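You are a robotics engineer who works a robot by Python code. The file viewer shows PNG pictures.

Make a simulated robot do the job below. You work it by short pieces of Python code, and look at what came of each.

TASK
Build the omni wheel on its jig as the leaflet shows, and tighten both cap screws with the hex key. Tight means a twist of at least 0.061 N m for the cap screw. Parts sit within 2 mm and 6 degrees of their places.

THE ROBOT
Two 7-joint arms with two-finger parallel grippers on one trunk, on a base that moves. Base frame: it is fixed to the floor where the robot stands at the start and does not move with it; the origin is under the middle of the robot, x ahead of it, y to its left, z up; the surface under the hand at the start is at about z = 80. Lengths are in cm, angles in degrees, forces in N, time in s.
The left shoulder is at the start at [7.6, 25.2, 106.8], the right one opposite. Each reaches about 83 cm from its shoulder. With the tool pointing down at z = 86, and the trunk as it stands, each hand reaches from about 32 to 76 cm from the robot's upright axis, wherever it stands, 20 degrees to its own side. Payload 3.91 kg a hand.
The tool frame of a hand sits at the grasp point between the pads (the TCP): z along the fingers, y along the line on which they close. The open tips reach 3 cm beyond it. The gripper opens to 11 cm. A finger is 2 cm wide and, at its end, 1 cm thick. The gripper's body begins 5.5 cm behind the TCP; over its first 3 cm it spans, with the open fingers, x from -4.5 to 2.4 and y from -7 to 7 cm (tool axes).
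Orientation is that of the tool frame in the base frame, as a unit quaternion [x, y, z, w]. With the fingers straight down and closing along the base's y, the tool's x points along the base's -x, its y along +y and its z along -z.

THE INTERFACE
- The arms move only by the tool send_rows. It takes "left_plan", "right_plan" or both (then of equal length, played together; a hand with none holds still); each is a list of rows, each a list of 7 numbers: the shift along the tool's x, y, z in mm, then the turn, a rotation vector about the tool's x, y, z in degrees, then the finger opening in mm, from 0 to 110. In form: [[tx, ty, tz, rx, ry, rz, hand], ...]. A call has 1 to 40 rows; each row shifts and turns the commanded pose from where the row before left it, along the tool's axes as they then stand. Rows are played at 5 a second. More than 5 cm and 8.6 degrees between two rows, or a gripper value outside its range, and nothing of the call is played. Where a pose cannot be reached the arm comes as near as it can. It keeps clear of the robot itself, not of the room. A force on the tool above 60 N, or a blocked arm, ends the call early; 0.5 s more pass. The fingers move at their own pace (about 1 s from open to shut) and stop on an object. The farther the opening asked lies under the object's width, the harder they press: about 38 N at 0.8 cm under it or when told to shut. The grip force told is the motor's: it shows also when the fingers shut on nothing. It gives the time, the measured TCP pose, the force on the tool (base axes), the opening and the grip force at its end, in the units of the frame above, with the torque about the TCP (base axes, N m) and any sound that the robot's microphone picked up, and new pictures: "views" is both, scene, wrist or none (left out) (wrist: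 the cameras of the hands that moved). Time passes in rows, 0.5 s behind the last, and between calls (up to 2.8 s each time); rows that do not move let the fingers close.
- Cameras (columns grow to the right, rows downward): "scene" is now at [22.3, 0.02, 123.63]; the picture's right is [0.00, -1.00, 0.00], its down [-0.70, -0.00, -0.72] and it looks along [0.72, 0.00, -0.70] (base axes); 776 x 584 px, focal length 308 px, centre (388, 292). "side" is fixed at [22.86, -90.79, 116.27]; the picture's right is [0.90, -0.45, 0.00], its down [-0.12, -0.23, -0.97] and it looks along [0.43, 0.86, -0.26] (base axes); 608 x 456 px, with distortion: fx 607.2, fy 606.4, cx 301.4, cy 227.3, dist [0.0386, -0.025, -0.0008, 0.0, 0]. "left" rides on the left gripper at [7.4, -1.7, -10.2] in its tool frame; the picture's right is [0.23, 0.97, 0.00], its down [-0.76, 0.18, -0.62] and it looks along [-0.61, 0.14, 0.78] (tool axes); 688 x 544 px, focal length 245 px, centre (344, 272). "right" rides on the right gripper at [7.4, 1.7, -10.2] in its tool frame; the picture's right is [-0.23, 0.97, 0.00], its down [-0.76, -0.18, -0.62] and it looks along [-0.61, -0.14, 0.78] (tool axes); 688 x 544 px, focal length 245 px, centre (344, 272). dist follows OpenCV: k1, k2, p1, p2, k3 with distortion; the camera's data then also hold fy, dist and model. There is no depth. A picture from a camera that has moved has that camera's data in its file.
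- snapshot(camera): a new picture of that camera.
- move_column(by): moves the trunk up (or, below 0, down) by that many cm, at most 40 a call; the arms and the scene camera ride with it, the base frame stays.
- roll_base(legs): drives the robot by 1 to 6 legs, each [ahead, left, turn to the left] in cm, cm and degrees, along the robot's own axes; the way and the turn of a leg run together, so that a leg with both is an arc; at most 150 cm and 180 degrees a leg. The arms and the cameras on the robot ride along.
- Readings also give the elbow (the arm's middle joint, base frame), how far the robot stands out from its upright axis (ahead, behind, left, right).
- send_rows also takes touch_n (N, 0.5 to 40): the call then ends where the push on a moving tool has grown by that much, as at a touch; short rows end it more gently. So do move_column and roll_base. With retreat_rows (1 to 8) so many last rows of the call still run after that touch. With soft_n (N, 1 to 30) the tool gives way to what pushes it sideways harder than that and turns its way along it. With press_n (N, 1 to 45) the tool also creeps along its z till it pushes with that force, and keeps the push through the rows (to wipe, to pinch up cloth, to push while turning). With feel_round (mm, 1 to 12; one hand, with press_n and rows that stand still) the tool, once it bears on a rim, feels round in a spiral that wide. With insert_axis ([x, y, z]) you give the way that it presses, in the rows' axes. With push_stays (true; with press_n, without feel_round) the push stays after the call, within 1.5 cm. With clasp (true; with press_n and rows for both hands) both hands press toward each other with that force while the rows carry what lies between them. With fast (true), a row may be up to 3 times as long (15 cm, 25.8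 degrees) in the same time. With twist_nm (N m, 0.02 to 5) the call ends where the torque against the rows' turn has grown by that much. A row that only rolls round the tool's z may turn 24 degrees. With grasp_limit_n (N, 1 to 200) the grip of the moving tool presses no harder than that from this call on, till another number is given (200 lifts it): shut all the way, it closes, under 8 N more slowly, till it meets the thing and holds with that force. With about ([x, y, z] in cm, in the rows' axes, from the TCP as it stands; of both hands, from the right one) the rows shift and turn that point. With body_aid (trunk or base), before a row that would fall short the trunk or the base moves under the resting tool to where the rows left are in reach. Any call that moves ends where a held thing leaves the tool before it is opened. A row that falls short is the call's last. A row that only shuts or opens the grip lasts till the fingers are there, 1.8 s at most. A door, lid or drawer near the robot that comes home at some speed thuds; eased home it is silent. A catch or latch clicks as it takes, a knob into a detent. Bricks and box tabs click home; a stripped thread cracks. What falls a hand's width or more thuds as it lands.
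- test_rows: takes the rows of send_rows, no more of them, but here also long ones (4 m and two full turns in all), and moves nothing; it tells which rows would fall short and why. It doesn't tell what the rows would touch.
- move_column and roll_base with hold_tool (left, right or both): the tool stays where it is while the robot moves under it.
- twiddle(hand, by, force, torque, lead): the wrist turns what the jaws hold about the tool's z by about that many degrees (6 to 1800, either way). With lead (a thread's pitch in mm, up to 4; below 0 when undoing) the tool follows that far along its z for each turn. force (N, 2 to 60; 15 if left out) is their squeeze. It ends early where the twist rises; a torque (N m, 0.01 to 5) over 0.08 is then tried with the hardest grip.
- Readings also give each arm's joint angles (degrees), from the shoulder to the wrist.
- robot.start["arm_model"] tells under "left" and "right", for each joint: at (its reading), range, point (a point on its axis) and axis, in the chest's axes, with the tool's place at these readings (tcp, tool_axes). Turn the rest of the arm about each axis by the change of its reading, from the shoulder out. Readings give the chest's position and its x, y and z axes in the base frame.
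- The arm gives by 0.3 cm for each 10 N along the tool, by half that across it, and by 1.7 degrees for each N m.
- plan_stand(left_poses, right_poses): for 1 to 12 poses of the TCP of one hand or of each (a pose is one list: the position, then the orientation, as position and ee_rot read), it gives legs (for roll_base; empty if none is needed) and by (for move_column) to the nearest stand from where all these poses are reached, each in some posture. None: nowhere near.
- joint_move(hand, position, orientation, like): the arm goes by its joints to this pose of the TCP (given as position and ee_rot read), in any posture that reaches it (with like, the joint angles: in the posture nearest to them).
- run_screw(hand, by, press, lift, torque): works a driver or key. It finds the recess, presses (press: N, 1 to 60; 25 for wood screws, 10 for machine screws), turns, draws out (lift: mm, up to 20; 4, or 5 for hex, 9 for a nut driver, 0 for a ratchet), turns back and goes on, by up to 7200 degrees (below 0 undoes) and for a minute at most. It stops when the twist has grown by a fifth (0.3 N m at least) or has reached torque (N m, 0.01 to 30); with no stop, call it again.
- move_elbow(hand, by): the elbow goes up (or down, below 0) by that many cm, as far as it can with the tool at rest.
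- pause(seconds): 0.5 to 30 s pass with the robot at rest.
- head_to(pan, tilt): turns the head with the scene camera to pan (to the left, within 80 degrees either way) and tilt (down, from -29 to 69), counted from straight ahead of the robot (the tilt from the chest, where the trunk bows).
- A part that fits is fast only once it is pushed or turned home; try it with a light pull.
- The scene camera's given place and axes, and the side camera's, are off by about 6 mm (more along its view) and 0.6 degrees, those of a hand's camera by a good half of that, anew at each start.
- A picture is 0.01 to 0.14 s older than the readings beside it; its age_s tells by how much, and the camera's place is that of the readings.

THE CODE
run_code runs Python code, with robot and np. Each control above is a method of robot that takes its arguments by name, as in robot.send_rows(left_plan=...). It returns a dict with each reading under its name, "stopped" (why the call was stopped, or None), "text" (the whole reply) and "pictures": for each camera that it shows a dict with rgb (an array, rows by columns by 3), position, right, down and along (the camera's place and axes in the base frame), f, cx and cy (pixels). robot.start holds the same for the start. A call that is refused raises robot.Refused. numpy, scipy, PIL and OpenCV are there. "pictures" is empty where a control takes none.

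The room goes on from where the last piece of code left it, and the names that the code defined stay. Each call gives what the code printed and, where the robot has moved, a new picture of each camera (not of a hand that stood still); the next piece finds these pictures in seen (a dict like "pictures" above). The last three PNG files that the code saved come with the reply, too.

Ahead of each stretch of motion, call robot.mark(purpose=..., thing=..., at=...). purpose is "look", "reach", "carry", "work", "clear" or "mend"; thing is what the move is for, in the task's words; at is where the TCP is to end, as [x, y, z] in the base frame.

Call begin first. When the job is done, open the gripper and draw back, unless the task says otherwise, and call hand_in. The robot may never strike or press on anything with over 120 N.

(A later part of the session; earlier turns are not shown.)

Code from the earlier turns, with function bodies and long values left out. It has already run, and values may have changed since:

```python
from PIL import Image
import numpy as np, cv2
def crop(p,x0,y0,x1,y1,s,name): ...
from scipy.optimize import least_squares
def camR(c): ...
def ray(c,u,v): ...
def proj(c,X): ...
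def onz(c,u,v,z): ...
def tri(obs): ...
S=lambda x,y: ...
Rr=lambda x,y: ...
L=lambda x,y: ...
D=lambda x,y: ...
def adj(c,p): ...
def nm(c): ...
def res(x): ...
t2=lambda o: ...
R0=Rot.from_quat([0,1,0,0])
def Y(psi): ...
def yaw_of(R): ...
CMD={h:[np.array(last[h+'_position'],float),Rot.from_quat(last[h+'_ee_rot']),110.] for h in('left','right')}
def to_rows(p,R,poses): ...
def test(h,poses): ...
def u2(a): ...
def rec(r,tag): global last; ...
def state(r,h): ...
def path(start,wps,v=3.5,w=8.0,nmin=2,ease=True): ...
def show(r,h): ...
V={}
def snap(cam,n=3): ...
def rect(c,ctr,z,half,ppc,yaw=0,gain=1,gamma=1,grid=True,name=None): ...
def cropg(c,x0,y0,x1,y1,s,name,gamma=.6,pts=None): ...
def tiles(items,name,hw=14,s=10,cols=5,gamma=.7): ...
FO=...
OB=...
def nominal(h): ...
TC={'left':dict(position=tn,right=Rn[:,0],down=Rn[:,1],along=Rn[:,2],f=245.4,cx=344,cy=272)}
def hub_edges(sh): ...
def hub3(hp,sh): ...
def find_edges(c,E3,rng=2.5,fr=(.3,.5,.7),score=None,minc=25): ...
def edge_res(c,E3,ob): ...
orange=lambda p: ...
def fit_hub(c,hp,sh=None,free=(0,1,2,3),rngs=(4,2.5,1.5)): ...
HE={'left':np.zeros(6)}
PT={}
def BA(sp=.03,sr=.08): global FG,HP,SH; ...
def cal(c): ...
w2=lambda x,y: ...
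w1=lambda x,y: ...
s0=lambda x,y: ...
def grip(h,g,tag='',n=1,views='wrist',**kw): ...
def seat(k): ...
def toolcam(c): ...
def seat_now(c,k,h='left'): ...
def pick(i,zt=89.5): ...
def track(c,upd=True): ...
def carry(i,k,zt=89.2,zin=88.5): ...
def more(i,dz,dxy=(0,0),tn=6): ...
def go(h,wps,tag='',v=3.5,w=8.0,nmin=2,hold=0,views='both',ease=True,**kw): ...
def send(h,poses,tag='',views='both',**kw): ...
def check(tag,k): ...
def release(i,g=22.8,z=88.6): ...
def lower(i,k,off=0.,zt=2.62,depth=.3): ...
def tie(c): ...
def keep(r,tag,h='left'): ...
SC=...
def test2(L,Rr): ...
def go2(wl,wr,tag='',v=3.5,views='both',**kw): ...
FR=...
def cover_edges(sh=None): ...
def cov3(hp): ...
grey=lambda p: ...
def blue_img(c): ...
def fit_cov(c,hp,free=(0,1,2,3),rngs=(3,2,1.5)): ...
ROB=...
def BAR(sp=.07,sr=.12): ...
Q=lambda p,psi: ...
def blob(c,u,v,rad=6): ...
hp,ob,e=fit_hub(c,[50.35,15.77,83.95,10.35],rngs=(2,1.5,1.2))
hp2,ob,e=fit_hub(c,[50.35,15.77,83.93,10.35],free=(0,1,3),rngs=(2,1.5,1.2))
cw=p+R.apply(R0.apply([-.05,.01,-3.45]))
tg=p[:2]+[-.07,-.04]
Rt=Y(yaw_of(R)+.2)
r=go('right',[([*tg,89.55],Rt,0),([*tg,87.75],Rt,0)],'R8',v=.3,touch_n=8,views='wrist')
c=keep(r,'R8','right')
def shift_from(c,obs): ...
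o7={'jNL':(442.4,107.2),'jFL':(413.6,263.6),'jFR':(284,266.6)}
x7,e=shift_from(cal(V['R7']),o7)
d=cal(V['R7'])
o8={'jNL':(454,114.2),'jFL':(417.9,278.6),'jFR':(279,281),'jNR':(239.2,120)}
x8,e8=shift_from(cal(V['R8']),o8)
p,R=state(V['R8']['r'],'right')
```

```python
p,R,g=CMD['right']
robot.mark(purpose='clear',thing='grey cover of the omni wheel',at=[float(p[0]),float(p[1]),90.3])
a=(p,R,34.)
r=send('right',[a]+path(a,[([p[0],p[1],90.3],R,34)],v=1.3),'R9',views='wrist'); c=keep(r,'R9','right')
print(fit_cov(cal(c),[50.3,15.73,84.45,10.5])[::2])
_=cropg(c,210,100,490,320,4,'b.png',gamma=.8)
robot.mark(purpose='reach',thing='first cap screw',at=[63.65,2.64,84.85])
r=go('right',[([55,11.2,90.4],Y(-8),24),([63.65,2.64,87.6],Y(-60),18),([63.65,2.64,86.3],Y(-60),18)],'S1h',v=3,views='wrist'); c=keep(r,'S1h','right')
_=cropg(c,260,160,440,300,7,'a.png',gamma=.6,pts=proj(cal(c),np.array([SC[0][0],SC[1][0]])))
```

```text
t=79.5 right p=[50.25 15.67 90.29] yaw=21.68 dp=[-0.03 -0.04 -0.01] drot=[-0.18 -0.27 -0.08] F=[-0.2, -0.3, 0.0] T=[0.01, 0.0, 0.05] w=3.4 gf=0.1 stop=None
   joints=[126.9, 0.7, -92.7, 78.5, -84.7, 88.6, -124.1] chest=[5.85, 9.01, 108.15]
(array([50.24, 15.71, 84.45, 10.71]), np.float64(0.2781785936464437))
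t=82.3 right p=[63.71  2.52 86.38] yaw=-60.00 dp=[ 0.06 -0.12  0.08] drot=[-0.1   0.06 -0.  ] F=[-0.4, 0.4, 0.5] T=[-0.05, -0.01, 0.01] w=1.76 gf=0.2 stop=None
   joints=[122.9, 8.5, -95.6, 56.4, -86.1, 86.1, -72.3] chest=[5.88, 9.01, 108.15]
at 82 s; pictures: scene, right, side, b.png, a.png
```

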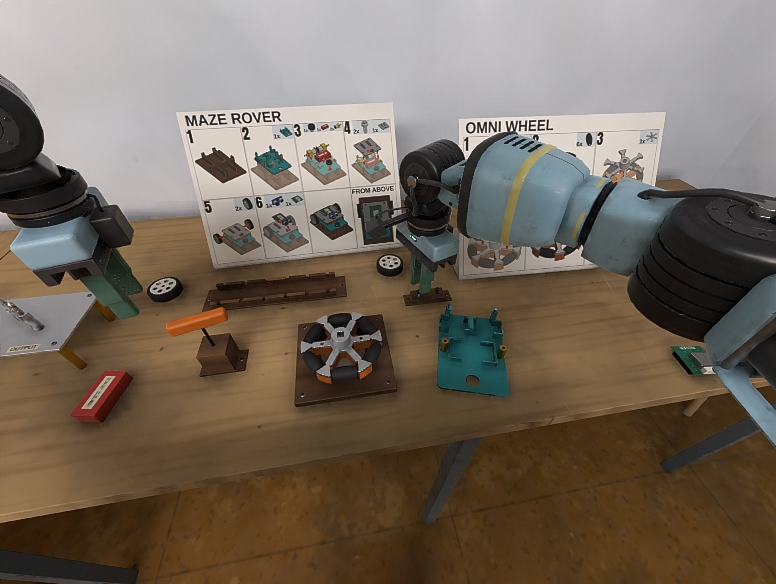

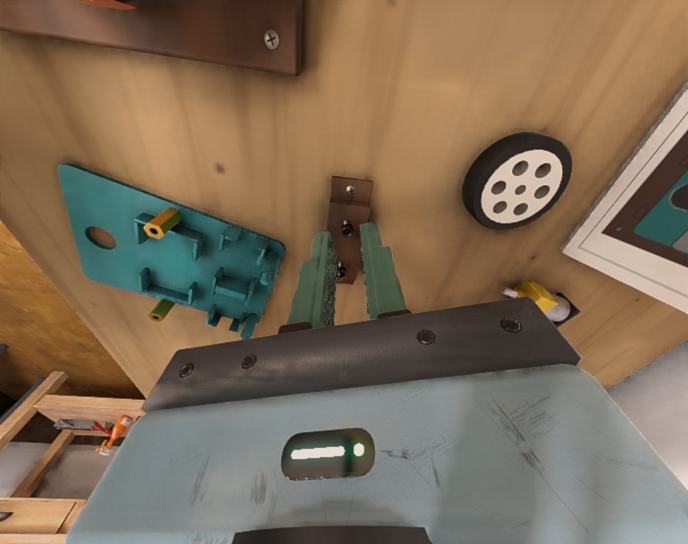

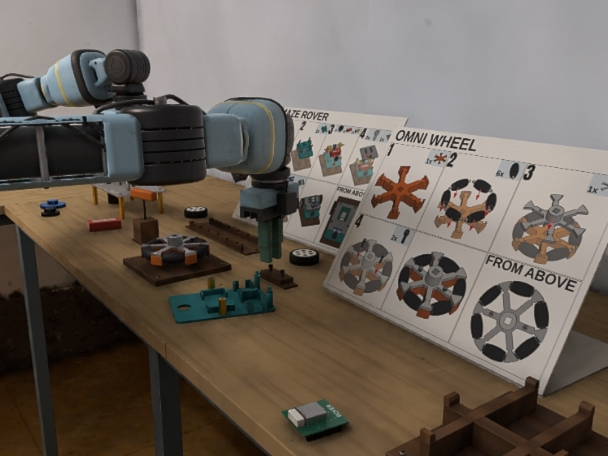

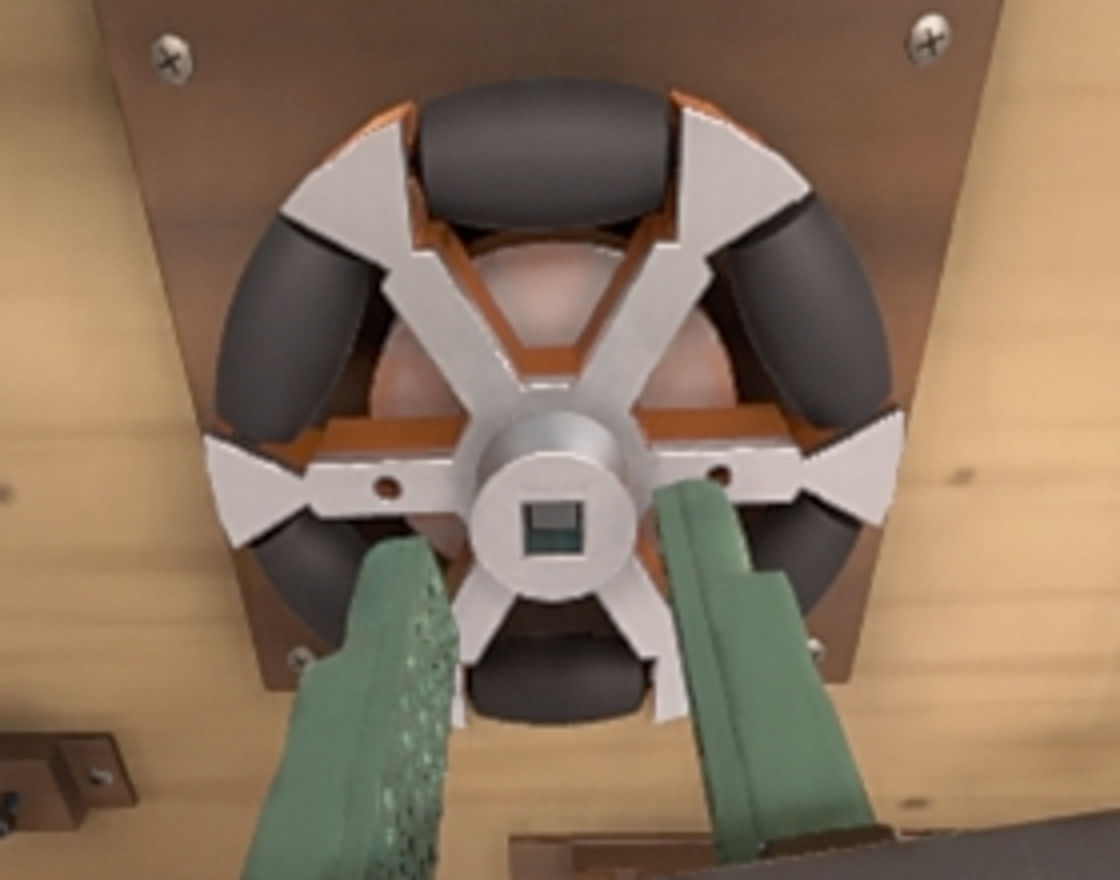

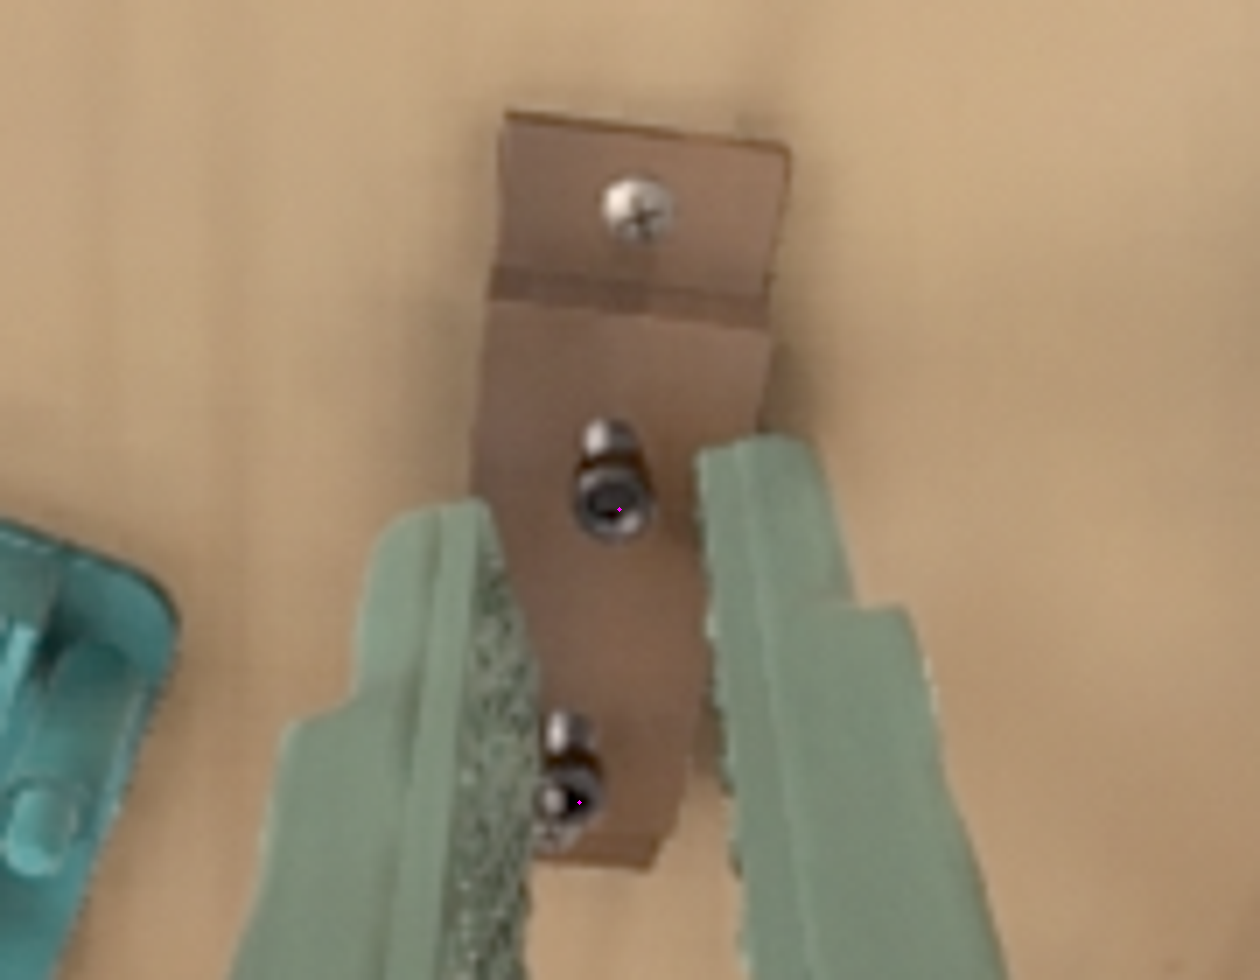

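```python
c=cal(V['S1h']); x,e=shift_from(c,{'jFR':(271.5,40),'bs':(351.7,191.0),'bc':(373,181.6)}); print(x,e)
p,R=state(V['S1h']['r'],'right'); q=onz(c,347.6,232.1,82.42-x[2]); print(q,q-p)
tg=CMD['right'][0]+(q-p)+[0,0,2.47]
assert np.linalg.norm(tg-[63.65,2.64,84.85])<.35
r=go('right',[(tg,Y(-60),18)],'S1d',v=.8,views='wrist'); keep(r,'S1d','right')
r=grip('right',0,'S1g',grasp_limit_n=15); c=keep(r,'S1g','right')
Image.fromarray(np.hstack([cropg(V[t],310,195,390,285,8,None,gamma=.6) for t in('S1d','S1g')])).save('a.png')
```

```text
[0.03 0.08 0.19] 1.0077047975382527
[63.7   2.55 82.23] [-0.01  0.03 -4.15]
t=83.3 right p=[63.74  2.64 84.62] yaw=-59.90 dp=[ 0.1  -0.03 -0.  ] drot=[-0.1   0.06  0.1 ] F=[-0.9, 0.4, -0.5] T=[-0.04, -0.03, 0.03] w=1.76 gf=0.1 stop=None
   joints=[121.3, 8.2, -96.2, 56.0, -86.9, 84.6, -72.4] chest=[5.86, 9.0, 108.15]
t=84.2 right p=[63.74  2.65 84.61] yaw=-59.90 dp=[ 0.1  -0.02 -0.01] drot=[-0.1   0.06  0.1 ] F=[0.1, -0.1, -0.2] T=[-0.03, 0.0, -0.01] w=0.69 gf=31.4 stop=None
   joints=[121.3, 8.2, -96.2, 56.0, -86.9, 84.6, -72.4] chest=[5.86, 9.0, 108.15]
at 84 s; pictures: scene, right, side, a.png
```

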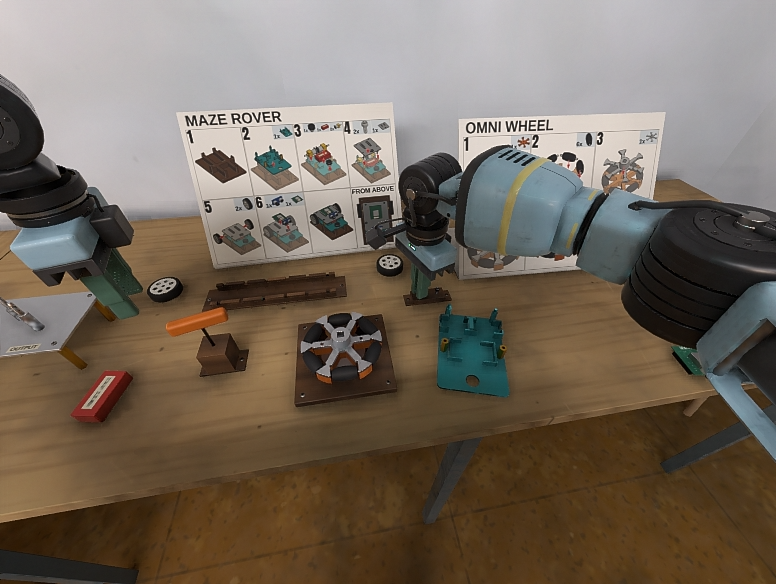

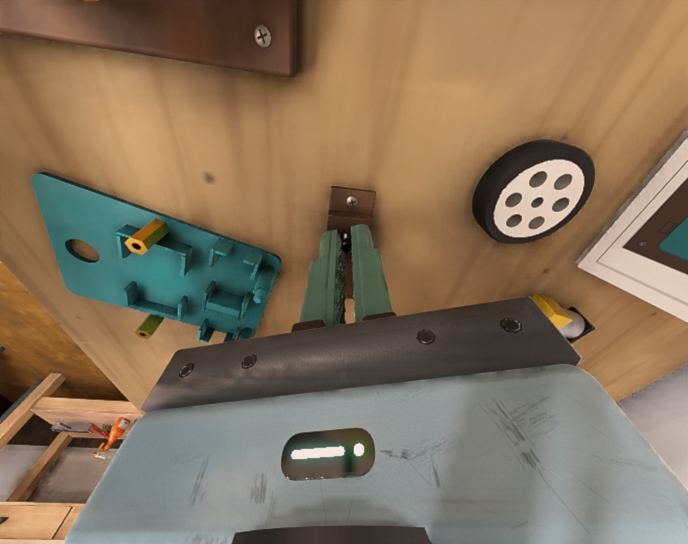

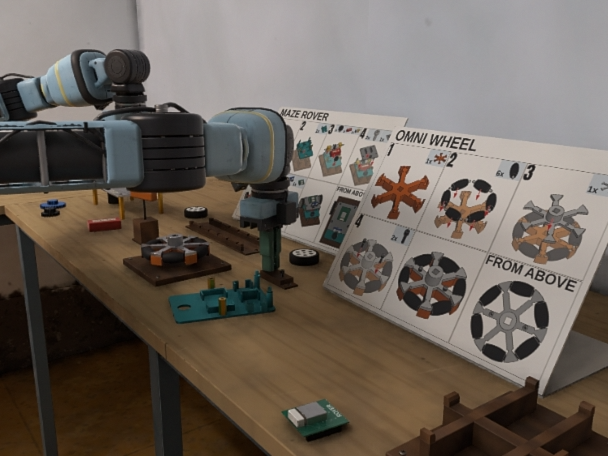

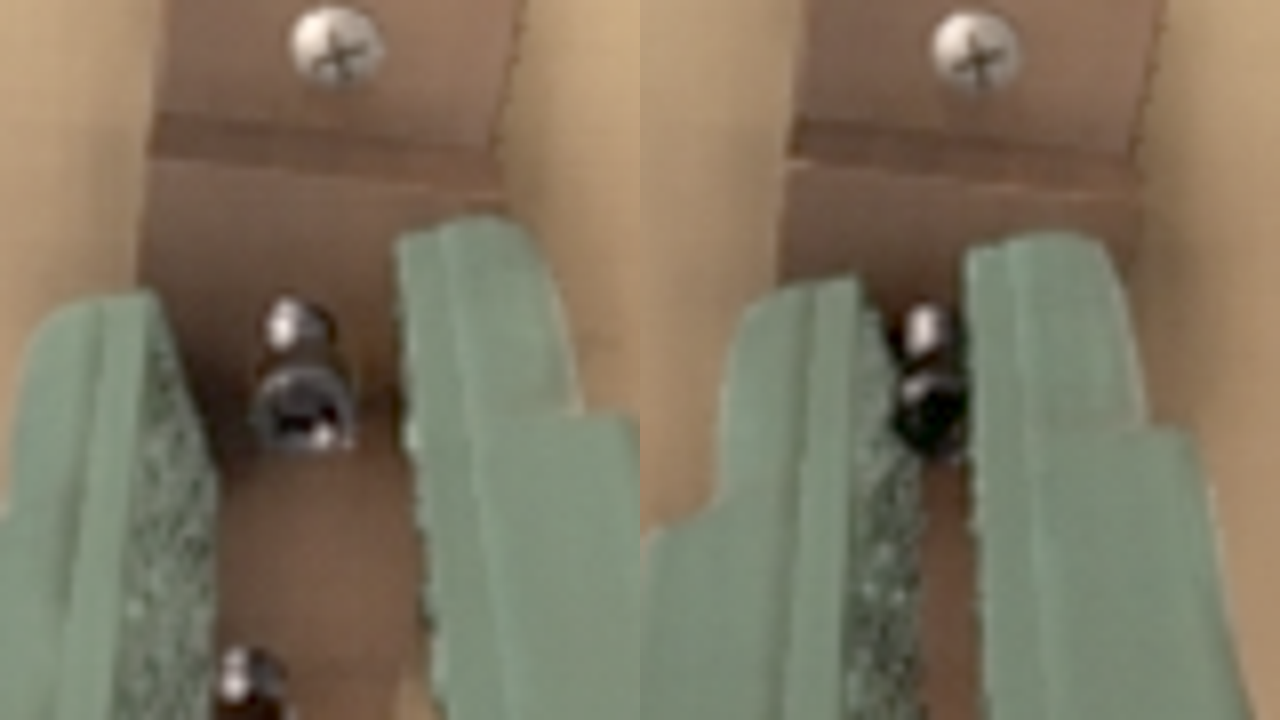

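```python
HL=np.array([50.29,15.73])+2.97*u2(100.6); HR=np.array([50.29,15.73])-2.97*u2(100.6)
p=CMD['right'][0]
robot.mark(purpose='carry',thing='first cap screw',at=[*map(float,HL),88.0])
r=go('right',[([*p[:2],86.6],Y(-60),0),([*(p[:2]*.65+HL*.35),91],Y(-60),0),([*HL,90.8],Y(-60),0),([*HL,89.25],Y(-60),0)],'S1a',v=2.5,views='both'); c=keep(r,'S1a','right')
Image.fromarray(np.hstack([cropg(V[t],310,195,390,285,8,None,gamma=.6) for t in('S1g','S1a')])).save('a.png')
Image.fromarray(np.vstack([cropg(r['pictures']['side'],120,215,240,270,10,None,gamma=.6),cropg(r['pictures']['scene'],275,300,395,380,10,None,gamma=.7)])).save('b.png')
```

```text
t=87.2 right p=[49.88 18.66 89.18] yaw=-59.90 dp=[ 0.14  0.01 -0.07] drot=[-0.1   0.06  0.1 ] F=[0.4, -0.1, -0.3] T=[-0.02, 0.0, 0.0] w=0.69 gf=30.3 stop=None
   joints=[127.0, -4.3, -94.9, 73.9, -83.5, 86.5, -42.3] chest=[5.87, 9.0, 108.14]
Traceback (most recent call last):
  File "code50", line 7, in <module>
    Image.fromarray(np.vstack([cropg(r['pictures']['side'],120,215,240,270,10,None,gamma=.6),cropg(r['pictures']['scene'],275,300,395,380,10,None,gamma=.7)])).save('b.png')
                                     ~~~~~~~~~~~~~^^^^^^^^
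KeyError: 'side'
at 87 s; pictures: scene, right, side, a.png
```

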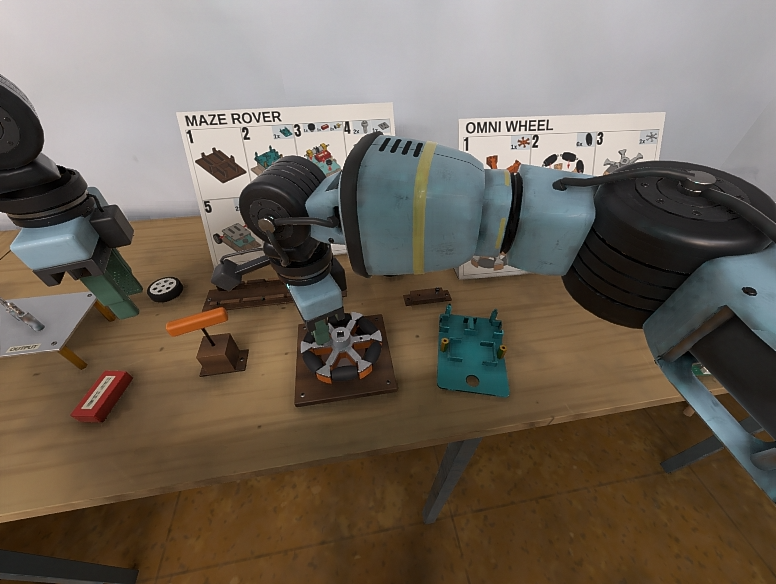

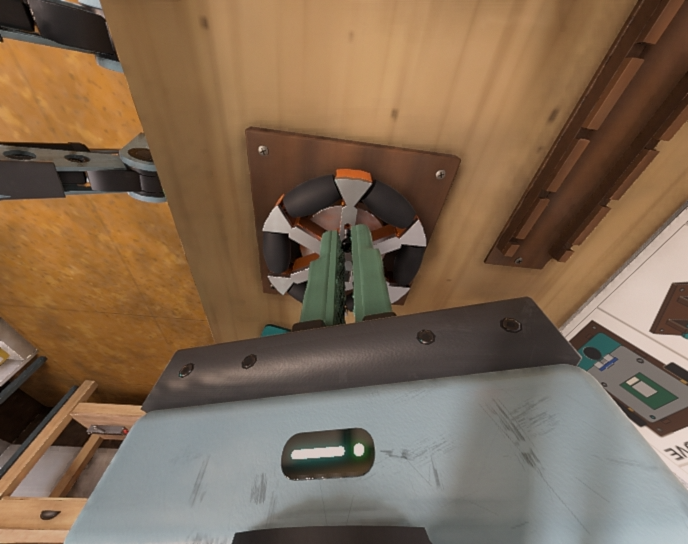

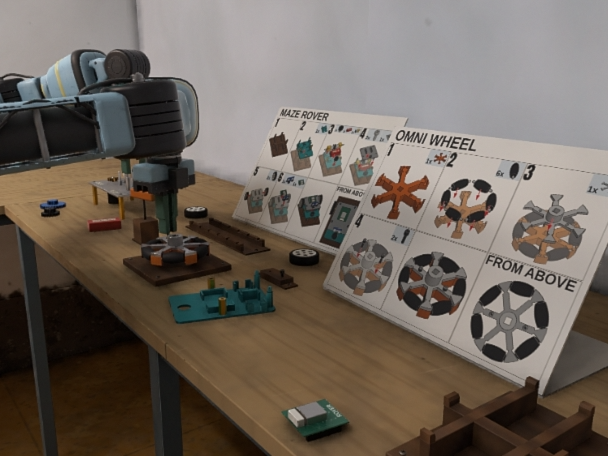

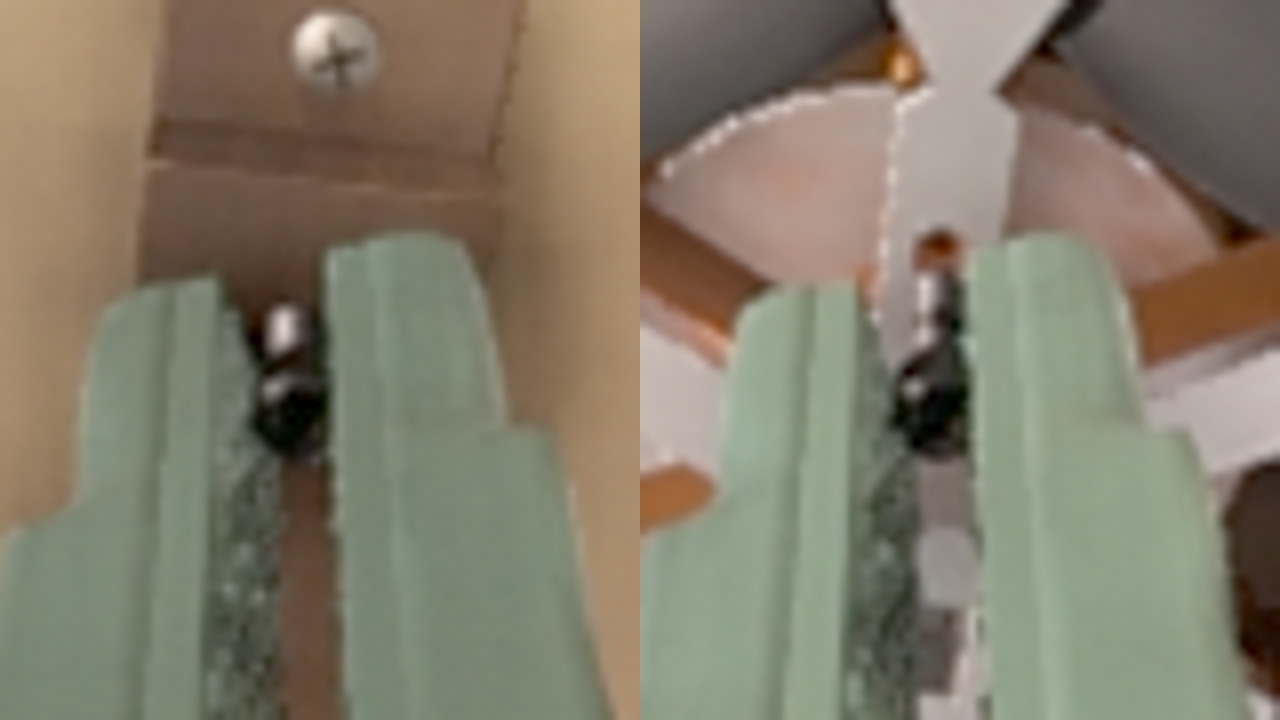

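```python
t=toolcam(V['S1d'])
for tag,obs in(('S1h',{'jFR':(271.5,40),'bs':(351.7,191.0)}),('S1g',{'jFR':(263.3,36.5),'bs':(352.3,202.3)})):
    x,e=shift_from(cal(V[tag]),obs); p,R=state(V[tag]['r'],'right'); print(tag,x,e,p+x)
for z in(-2.2,-2.3,-2.4): print('head',onz(t,348.0,246.1,z),'blockhole',onz(t,347.7,236.2,z-1.17))
def circle(c3,rad,n=16): return np.array([[c3[0]+rad*np.cos(a),c3[1]+rad*np.sin(a),c3[2]] for a in np.linspace(0,2*np.pi,n,endpoint=False)])
def cov_tool(tag,guess=(50.33,15.73,84.45,10.6),h='right'):
    c=cal(V[tag]); cp,ob,e=fit_cov(c,guess); p,R=state(V[tag]['r'],h); print('cover',cp,len(ob),round(e,2))
    cp2,ob,e=fit_cov(c,guess,free=(0,1,3)); print('cover',cp2,len(ob),round(e,2))
    out=[]
    for q in(cp,cp2):
        out.append([R0.apply(R.inv().apply(np.r_[q[:2]+s_*2.98*u2(q[3]+90),q[2]]-p)) for s_ in(1,-1)])
    print('holes in tool',np.array(out).reshape(2,6)); return np.array(out),ob
ho,ob=cov_tool('S1a')
x,e=shift_from(cal(V['S1a']),{'jNL':(262.8,150.2),'jFL':(440.6,175.2),'rs':(519.5,261)}); p,R=state(V['S1a']['r'],'right'); print(x,e, R0.apply(R.inv().apply(np.r_[np.array([50.37,15.7])+2.98*u2(100.6),84.43]-p-x)))
t=toolcam(V['S1a'])
pts=np.vstack([proj(t,circle(ho[0,0],.23)),proj(t,circle([0,0,-2.33],.35)),proj(t,circle([0,0,-3.93],.2))])
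Image.fromarray(np.hstack([cropg(V['S1d'],330,215,366,260,14,None,gamma=.6,pts=pts[16:]),cropg(V['S1a'],330,215,366,260,14,None,gamma=.6,pts=pts),cropg(V['S1a'],330,215,366,260,14,None,gamma=.6)])).save('a.png')
_=cropg(V['S1a'],240,130,460,320,6,'b.png',pts=np.vstack([ob[:,1:],[(262.8,150.2),(440.6,175.2)]]))
```

```text
S1h [0.04 0.07 0.27] 0.03326399186448725 [63.75  2.59 86.65]
S1g [-0.03 -0.02  0.3 ] 0.514540567629183 [63.71  2.63 84.91]
head [-0.17  0.05 -2.2 ] blockhole [-0.17  0.04 -3.37]
head [-0.11  0.03 -2.3 ] blockhole [-0.11  0.03 -3.47]
head [-0.04  0.02 -2.4 ] blockhole [-0.06  0.02 -3.57]
cover [50.38 15.86 84.52 10.62] 87 0.26
cover [50.38 15.82 84.45 10.56] 85 0.34
holes in tool [[-0.14  0.03 -4.66  5.48 -1.95 -4.67]
 [-0.1   0.02 -4.73  5.52 -1.98 -4.74]]
[ 0.01 -0.14 -0.04] 0.6687035080663861 [-0.14  0.01 -4.71]
at 87 s; pictures: a.png, b.png
```

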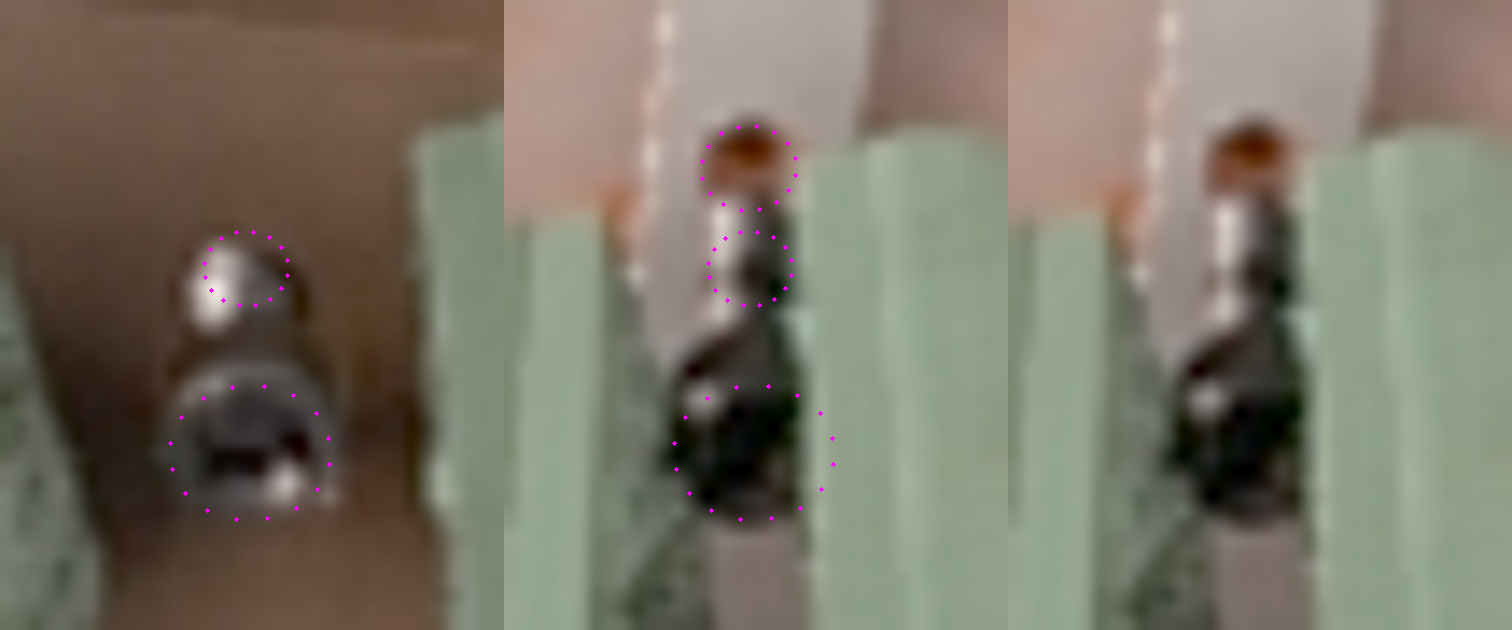

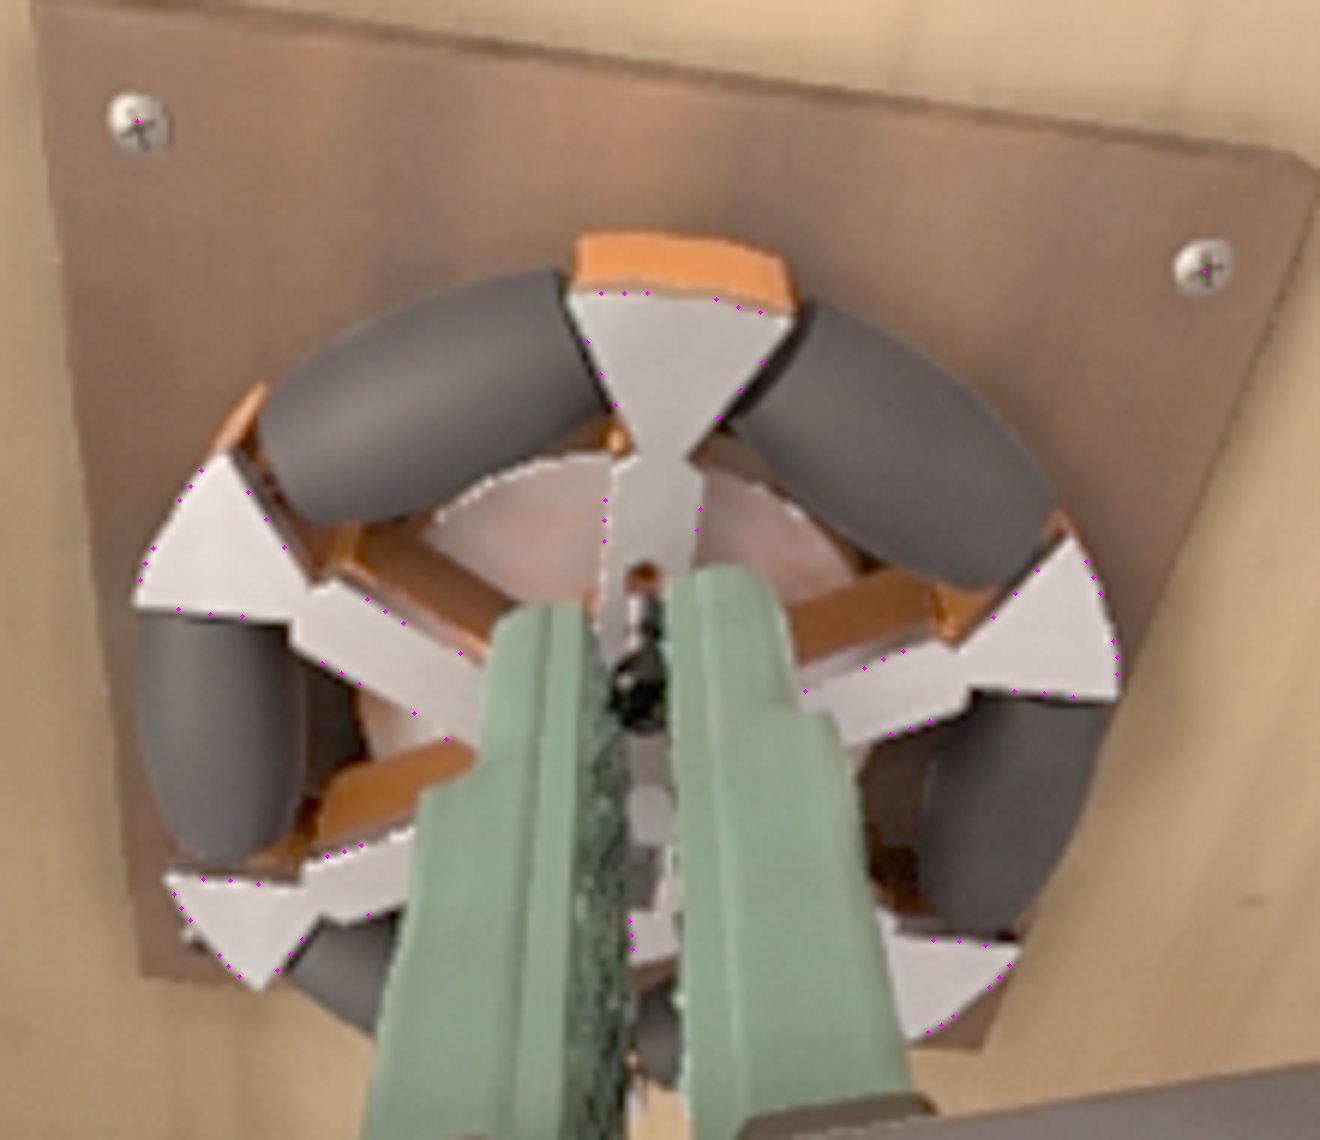

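```python
G={'jFR':PT['jFR'],'jNR':PT['jNR'],'bs':PT['bs'],'k4':onz(cal(V['h5_']),243,119.5,79.95),'s1':SC[0][0],'s2':SC[1][0]+[-.05,.05,.07],'rs':PT['rs']}
vs=['w1','w2','h5_','rel5','R7','R8','S1h','S1d']
it=[]
for k in ['jFR','jNR','bs','k4','s1','s2']:
    for t in vs:
        u,v=proj(cal(V[t]),G[k])[0]; it.append((V[t],round(u,1),round(v,1),k+t))
tiles(it,'a.png',cols=8,hw=10,s=10,gamma=.6)
```

```text
at 87 s; pictures: a.png
```

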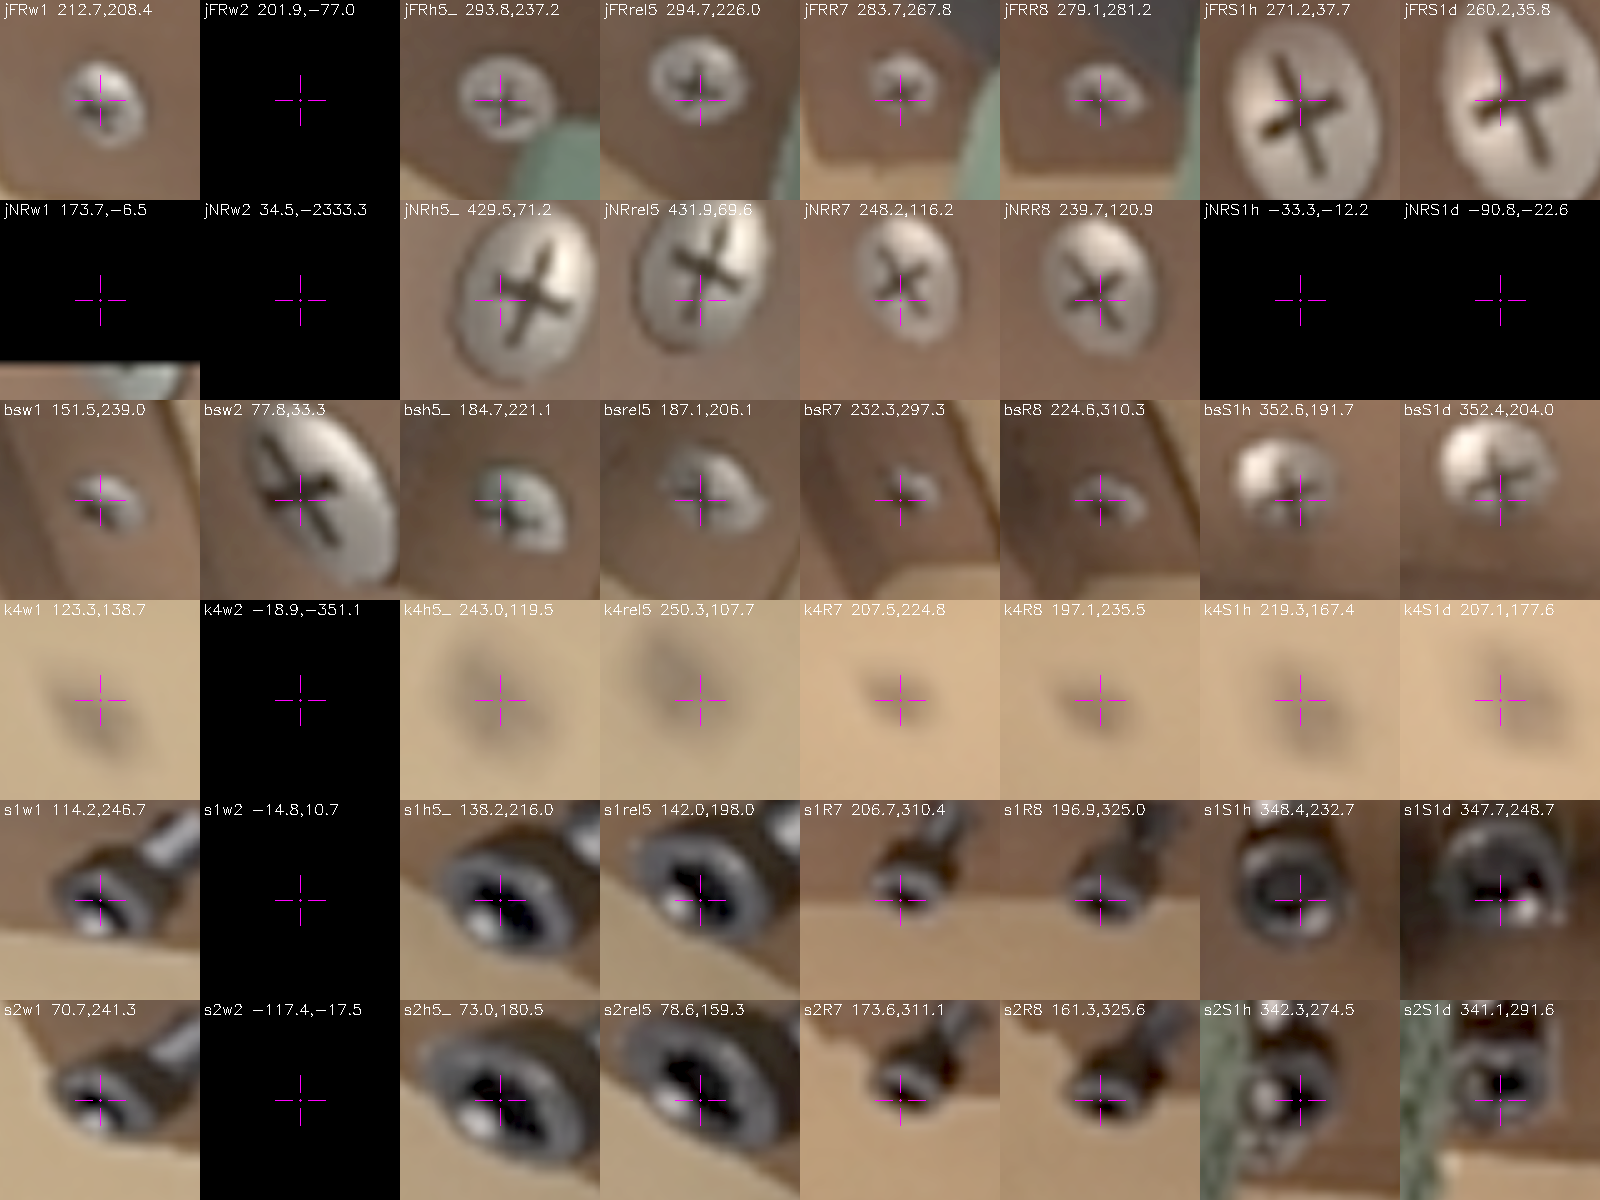

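```python
O2={k:dict(v) for k,v in OB.items() if not k.startswith('hole')}
def addo(k,**kw): O2.setdefault(k,{}).update(kw)
addo('jFR',h5_=(294.2,237.6),rel5=(294.4,224.5),R7=(284.0,267.0),R8=(279.2,281.2),S1h=(271.2,39.3),S1d=(261.9,35.4))
addo('jNR',h5_=(432.6,70.7),rel5=(432.7,66.8),R7=(248.6,114.2),R8=(239.1,119.9))
addo('bs',h5_=(186.0,222.7),rel5=(187.7,205.8),R7=(232.9,297.0),R8=(224.9,311.0),S1h=(351.7,191.0),S1d=(352.4,202.1))
addo('k4',w1=(122.6,140.5),h5_=(242.8,119.5),rel5=(248.6,105.8),R7=(207.5,224.6),R8=(196.4,236.2),S1h=(219.5,168.6),S1d=(208.5,177.7))
addo('s1',w1=(114.0,247.3),h5_=(139.0,216.7),rel5=(141.9,196.8),R7=(207.4,309.9),R8=(197.6,325.3),S1h=(347.6,232.1),S1d=(348.0,246.4))
addo('s2',w1=(70.8,241.7),h5_=(73.3,180.5),rel5=(78.4,157.8),R7=(174.1,310.4),R8=(161.8,325.6),S1h=(340.8,274.3),S1d=(341.3,290.5))
addo('jNL',R7=(442.4,107.2),R8=(454,114.2),S1a=(263.0,151.2),R0=ROB['R0']['jNL']); addo('jFL',R7=(413.6,263.6),R8=(417.9,278.6),S1a=(441.0,175.0),R0=ROB['R0']['jFL']); addo('rs',S1a=(519.5,261)); addo('k3',S1a=(448.8,280.2))
def BA2():
    vs=sorted({t for o in O2.values() for t in o}); ks=list(O2); nv=len(vs)
    X0=[tri([(cal(V[t]),*uv) for t,uv in O2[k].items()])[0] for k in ks]
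    def f(x,parts=False):
        he={'left':x[:6],'right':x[6:12]}; fg=x[12:15]; dv=x[15:15+6*nv].reshape(-1,6); X=x[15+6*nv:].reshape(-1,3)
        C={t:adj(adj(V[t],he[V[t]['cam']]),dv[i]) for i,t in enumerate(vs)}
        r1=np.concatenate([(proj(C[t],Xk)[0]-uv)/(.6 if k[0]=='k' else .3) for k,Xk in zip(ks,X) for t,uv in O2[k].items()]); r3=[]
        for h,F,sg in(('left',FO,1),('right',FR,-1)):
            ct=adj(TC[h],he[h])
            for k,(sx,sy) in dict(A=(1,1),B=(-1,1),C=(1,-1)).items():
                for t,uv in F[k].items():
                    w=V[t]['r'][h+'_grip_width']; r3+=list((proj(ct,[sx*fg[0],sg*sy*(w/2+fg[1]),fg[2]])[0]-uv)/.4)
        r4=np.r_[x[:12]/.3,(fg-[1,0,3])/[.05,.1,.05],(dv/[.09,.09,.09,.13,.13,.13]).ravel()]
        if parts: return C,dict(zip(ks,X)),he,r1
        return np.r_[r1,r3,r4]
    s_=least_squares(f,np.r_[HE['left'],HE['right'],FG,np.zeros(6*nv),np.ravel(X0)]); return f(s_.x,True)
C2,X2,he2,r1=BA2(); print(he2,np.sqrt(np.mean(r1**2)),X2)
def in_tool(C,X,h):
    q=(X-C['position'])@camR(C); t=adj(TC[h],HE[h]); return R0.apply(t['position']+camR(t)@q)
print(in_tool(C2['S1d'],X2['s1'],'right'),in_tool(C2['S1h'],X2['s1'],'right'))
```

```text
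{'left': array([ 0.06, -0.1 ,  0.56,  0.13, -0.19, -0.35]), 'right': array([-0.25, -0.34, -0.48, -0.1 , -0.05,  0.21])} 0.5593438880852386 {'jFL': array([55.51, 23.01, 81.31]), 'jNL': array([43.11, 20.91, 81.27]), 'jFR': array([57.61, 10.61, 81.31]), 'cFL': array([56.47, 24.36, 80.98]), 'bs': array([63.4 ,  4.69, 80.5 ]), 'rs': array([67.22, 17.91, 80.53]), 'rc': array([64.43, 16.64, 80.14]), 'rc2': array([59.87, 43.08, 80.27]), 'k1': array([61.33, 28.41, 79.96]), 'k2': array([51.06, 25.38, 79.96]), 'k3': array([62.52, 13.53, 79.98]), 'bc': array([64.6 ,  5.69, 80.16]), 'rail': array([64.9 , 18.74, 81.81]), 'rail2': array([64.69, 19.94, 81.82]), 'jNR': array([45.21,  8.51, 81.32]), 'k4': array([54.73,  3.42, 79.93]), 's1': array([63.73,  2.63, 82.37]), 's2': array([64.34, -0.94, 82.36])}
[-0.05  0.02 -2.3 ] [-0.09  0.01 -4.03]
at 87 s; pictures: none, as the robot has not moved
```

```python
p,R,g=CMD['right']; tg=p[:2]-.125*u2(-60)+.01*u2(30)
r=go('right',[([*tg,p[2]-.15],R,0),([*tg,p[2]-1.25],R,0)],'S1b',v=.15,touch_n=4,views='wrist'); c=keep(r,'S1b','right')
ho,ob=cov_tool('S1b')
Image.fromarray(np.hstack([cropg(V[t],325,205,370,260,14,None,gamma=.6) for t in('S1a','S1b')])).save('a.png')
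```

```text
t=89.5 right p=[49.85 18.7  88.01] yaw=-59.90 dp=[ 0.16 -0.06  0.01] drot=[-0.16 -0.04  0.1 ] F=[-0.1, 0.9, 0.2] T=[-0.01, 0.0, 0.01] w=0.69 gf=30.3 stop=None
   joints=[126.0, -4.5, -95.6, 73.9, -84.3, 85.6, -42.2] chest=[5.86, 9.0, 108.14]
cover [50.41 15.79 84.5  10.59] 79 0.26
cover [50.41 15.76 84.45 10.59] 79 0.33
holes in tool [[-0.01  0.02 -3.51  5.6  -1.97 -3.53]
 [ 0.01  0.01 -3.56  5.63 -1.98 -3.58]]
at 89 s; pictures: scene, right, side, a.png
```

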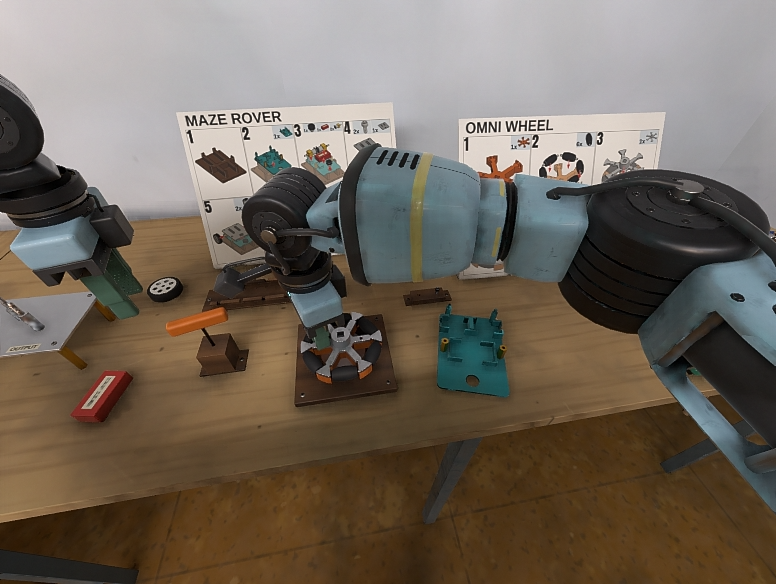

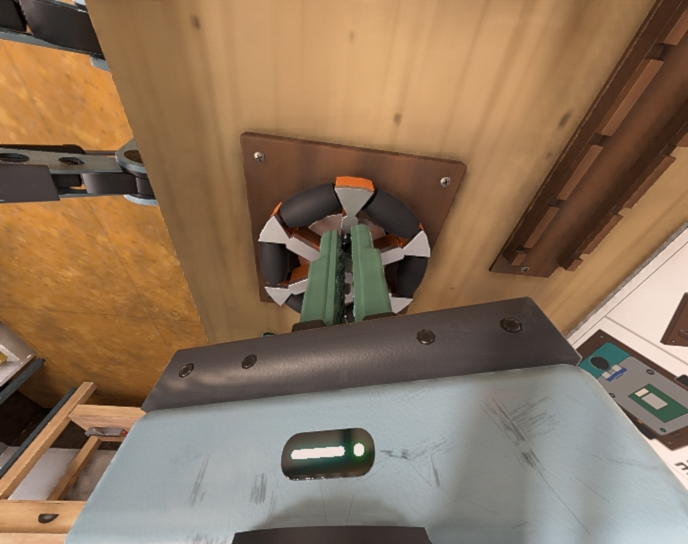

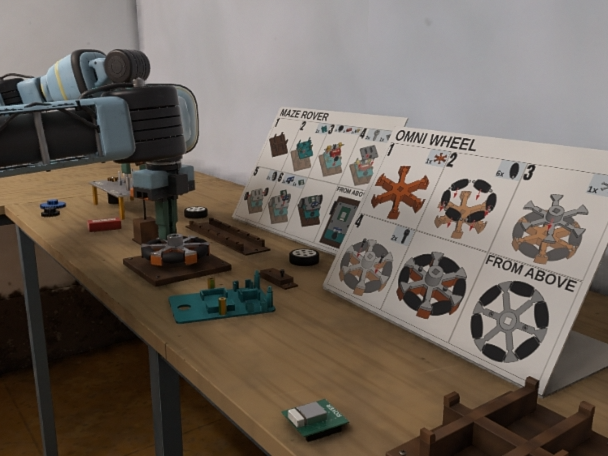

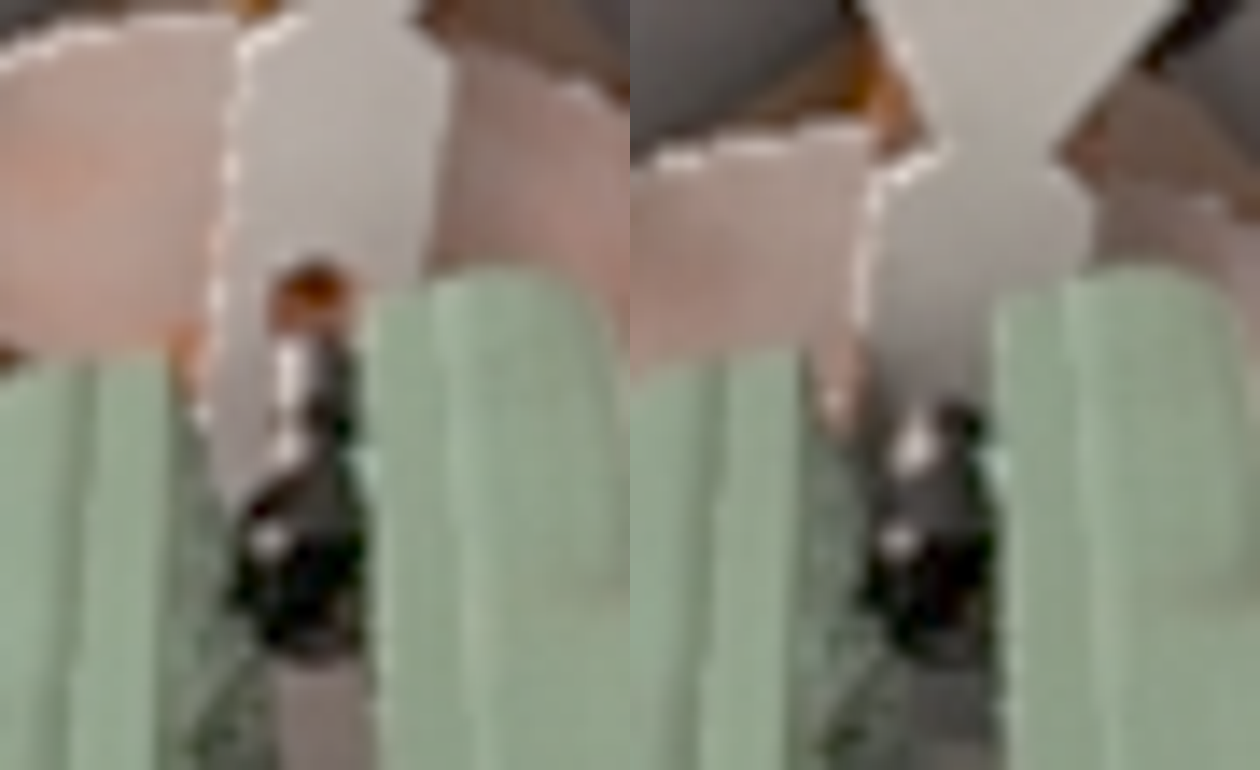

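```python
p,R,g=CMD['right']
r=go('right',[(p+[0,0,-.38],R,0)],'S1c',v=.12,touch_n=3,views='wrist'); c=keep(r,'S1c','right')
ho,ob=cov_tool('S1c'); print(r['text'][-200:])
Image.fromarray(np.hstack([cropg(V[t],325,205,370,260,14,None,gamma=.6) for t in('S1b','S1c')])).save('a.png')
```

```text
t=90.5 right p=[49.85 18.74 87.7 ] yaw=-59.90 dp=[ 0.16 -0.02  0.08] drot=[-0.1   0.06  0.1 ] F=[-0.6, 0.6, 0.1] T=[-0.02, 0.03, 0.02] w=0.69 gf=29.7 stop=None
   joints=[125.6, -4.5, -95.8, 73.9, -84.6, 85.2, -42.2] chest=[5.87, 9.01, 108.14]
cover [50.42 15.86 84.61 11.4 ] 77 0.24
cover [50.45 15.74 84.45 11.34] 74 0.39
holes in tool [[-0.05  0.01 -3.09  5.6  -1.9  -3.1 ]
 [ 0.07 -0.02 -3.25  5.72 -1.94 -3.26]]
18, 9.12, 0.1]
stands out: [55.8, 31.0, 59.8, 31.1]
chest position: [5.87, 9.01, 108.14]
chest axes: [[0.8501, 0.0, -0.5267], [-0.0001, 1.0, 0.0], [0.5267, 0.0001, 0.8501]]
head pan, tilt: [0.1, 44.3]
at 91 s; pictures: scene, right, side, a.png
```

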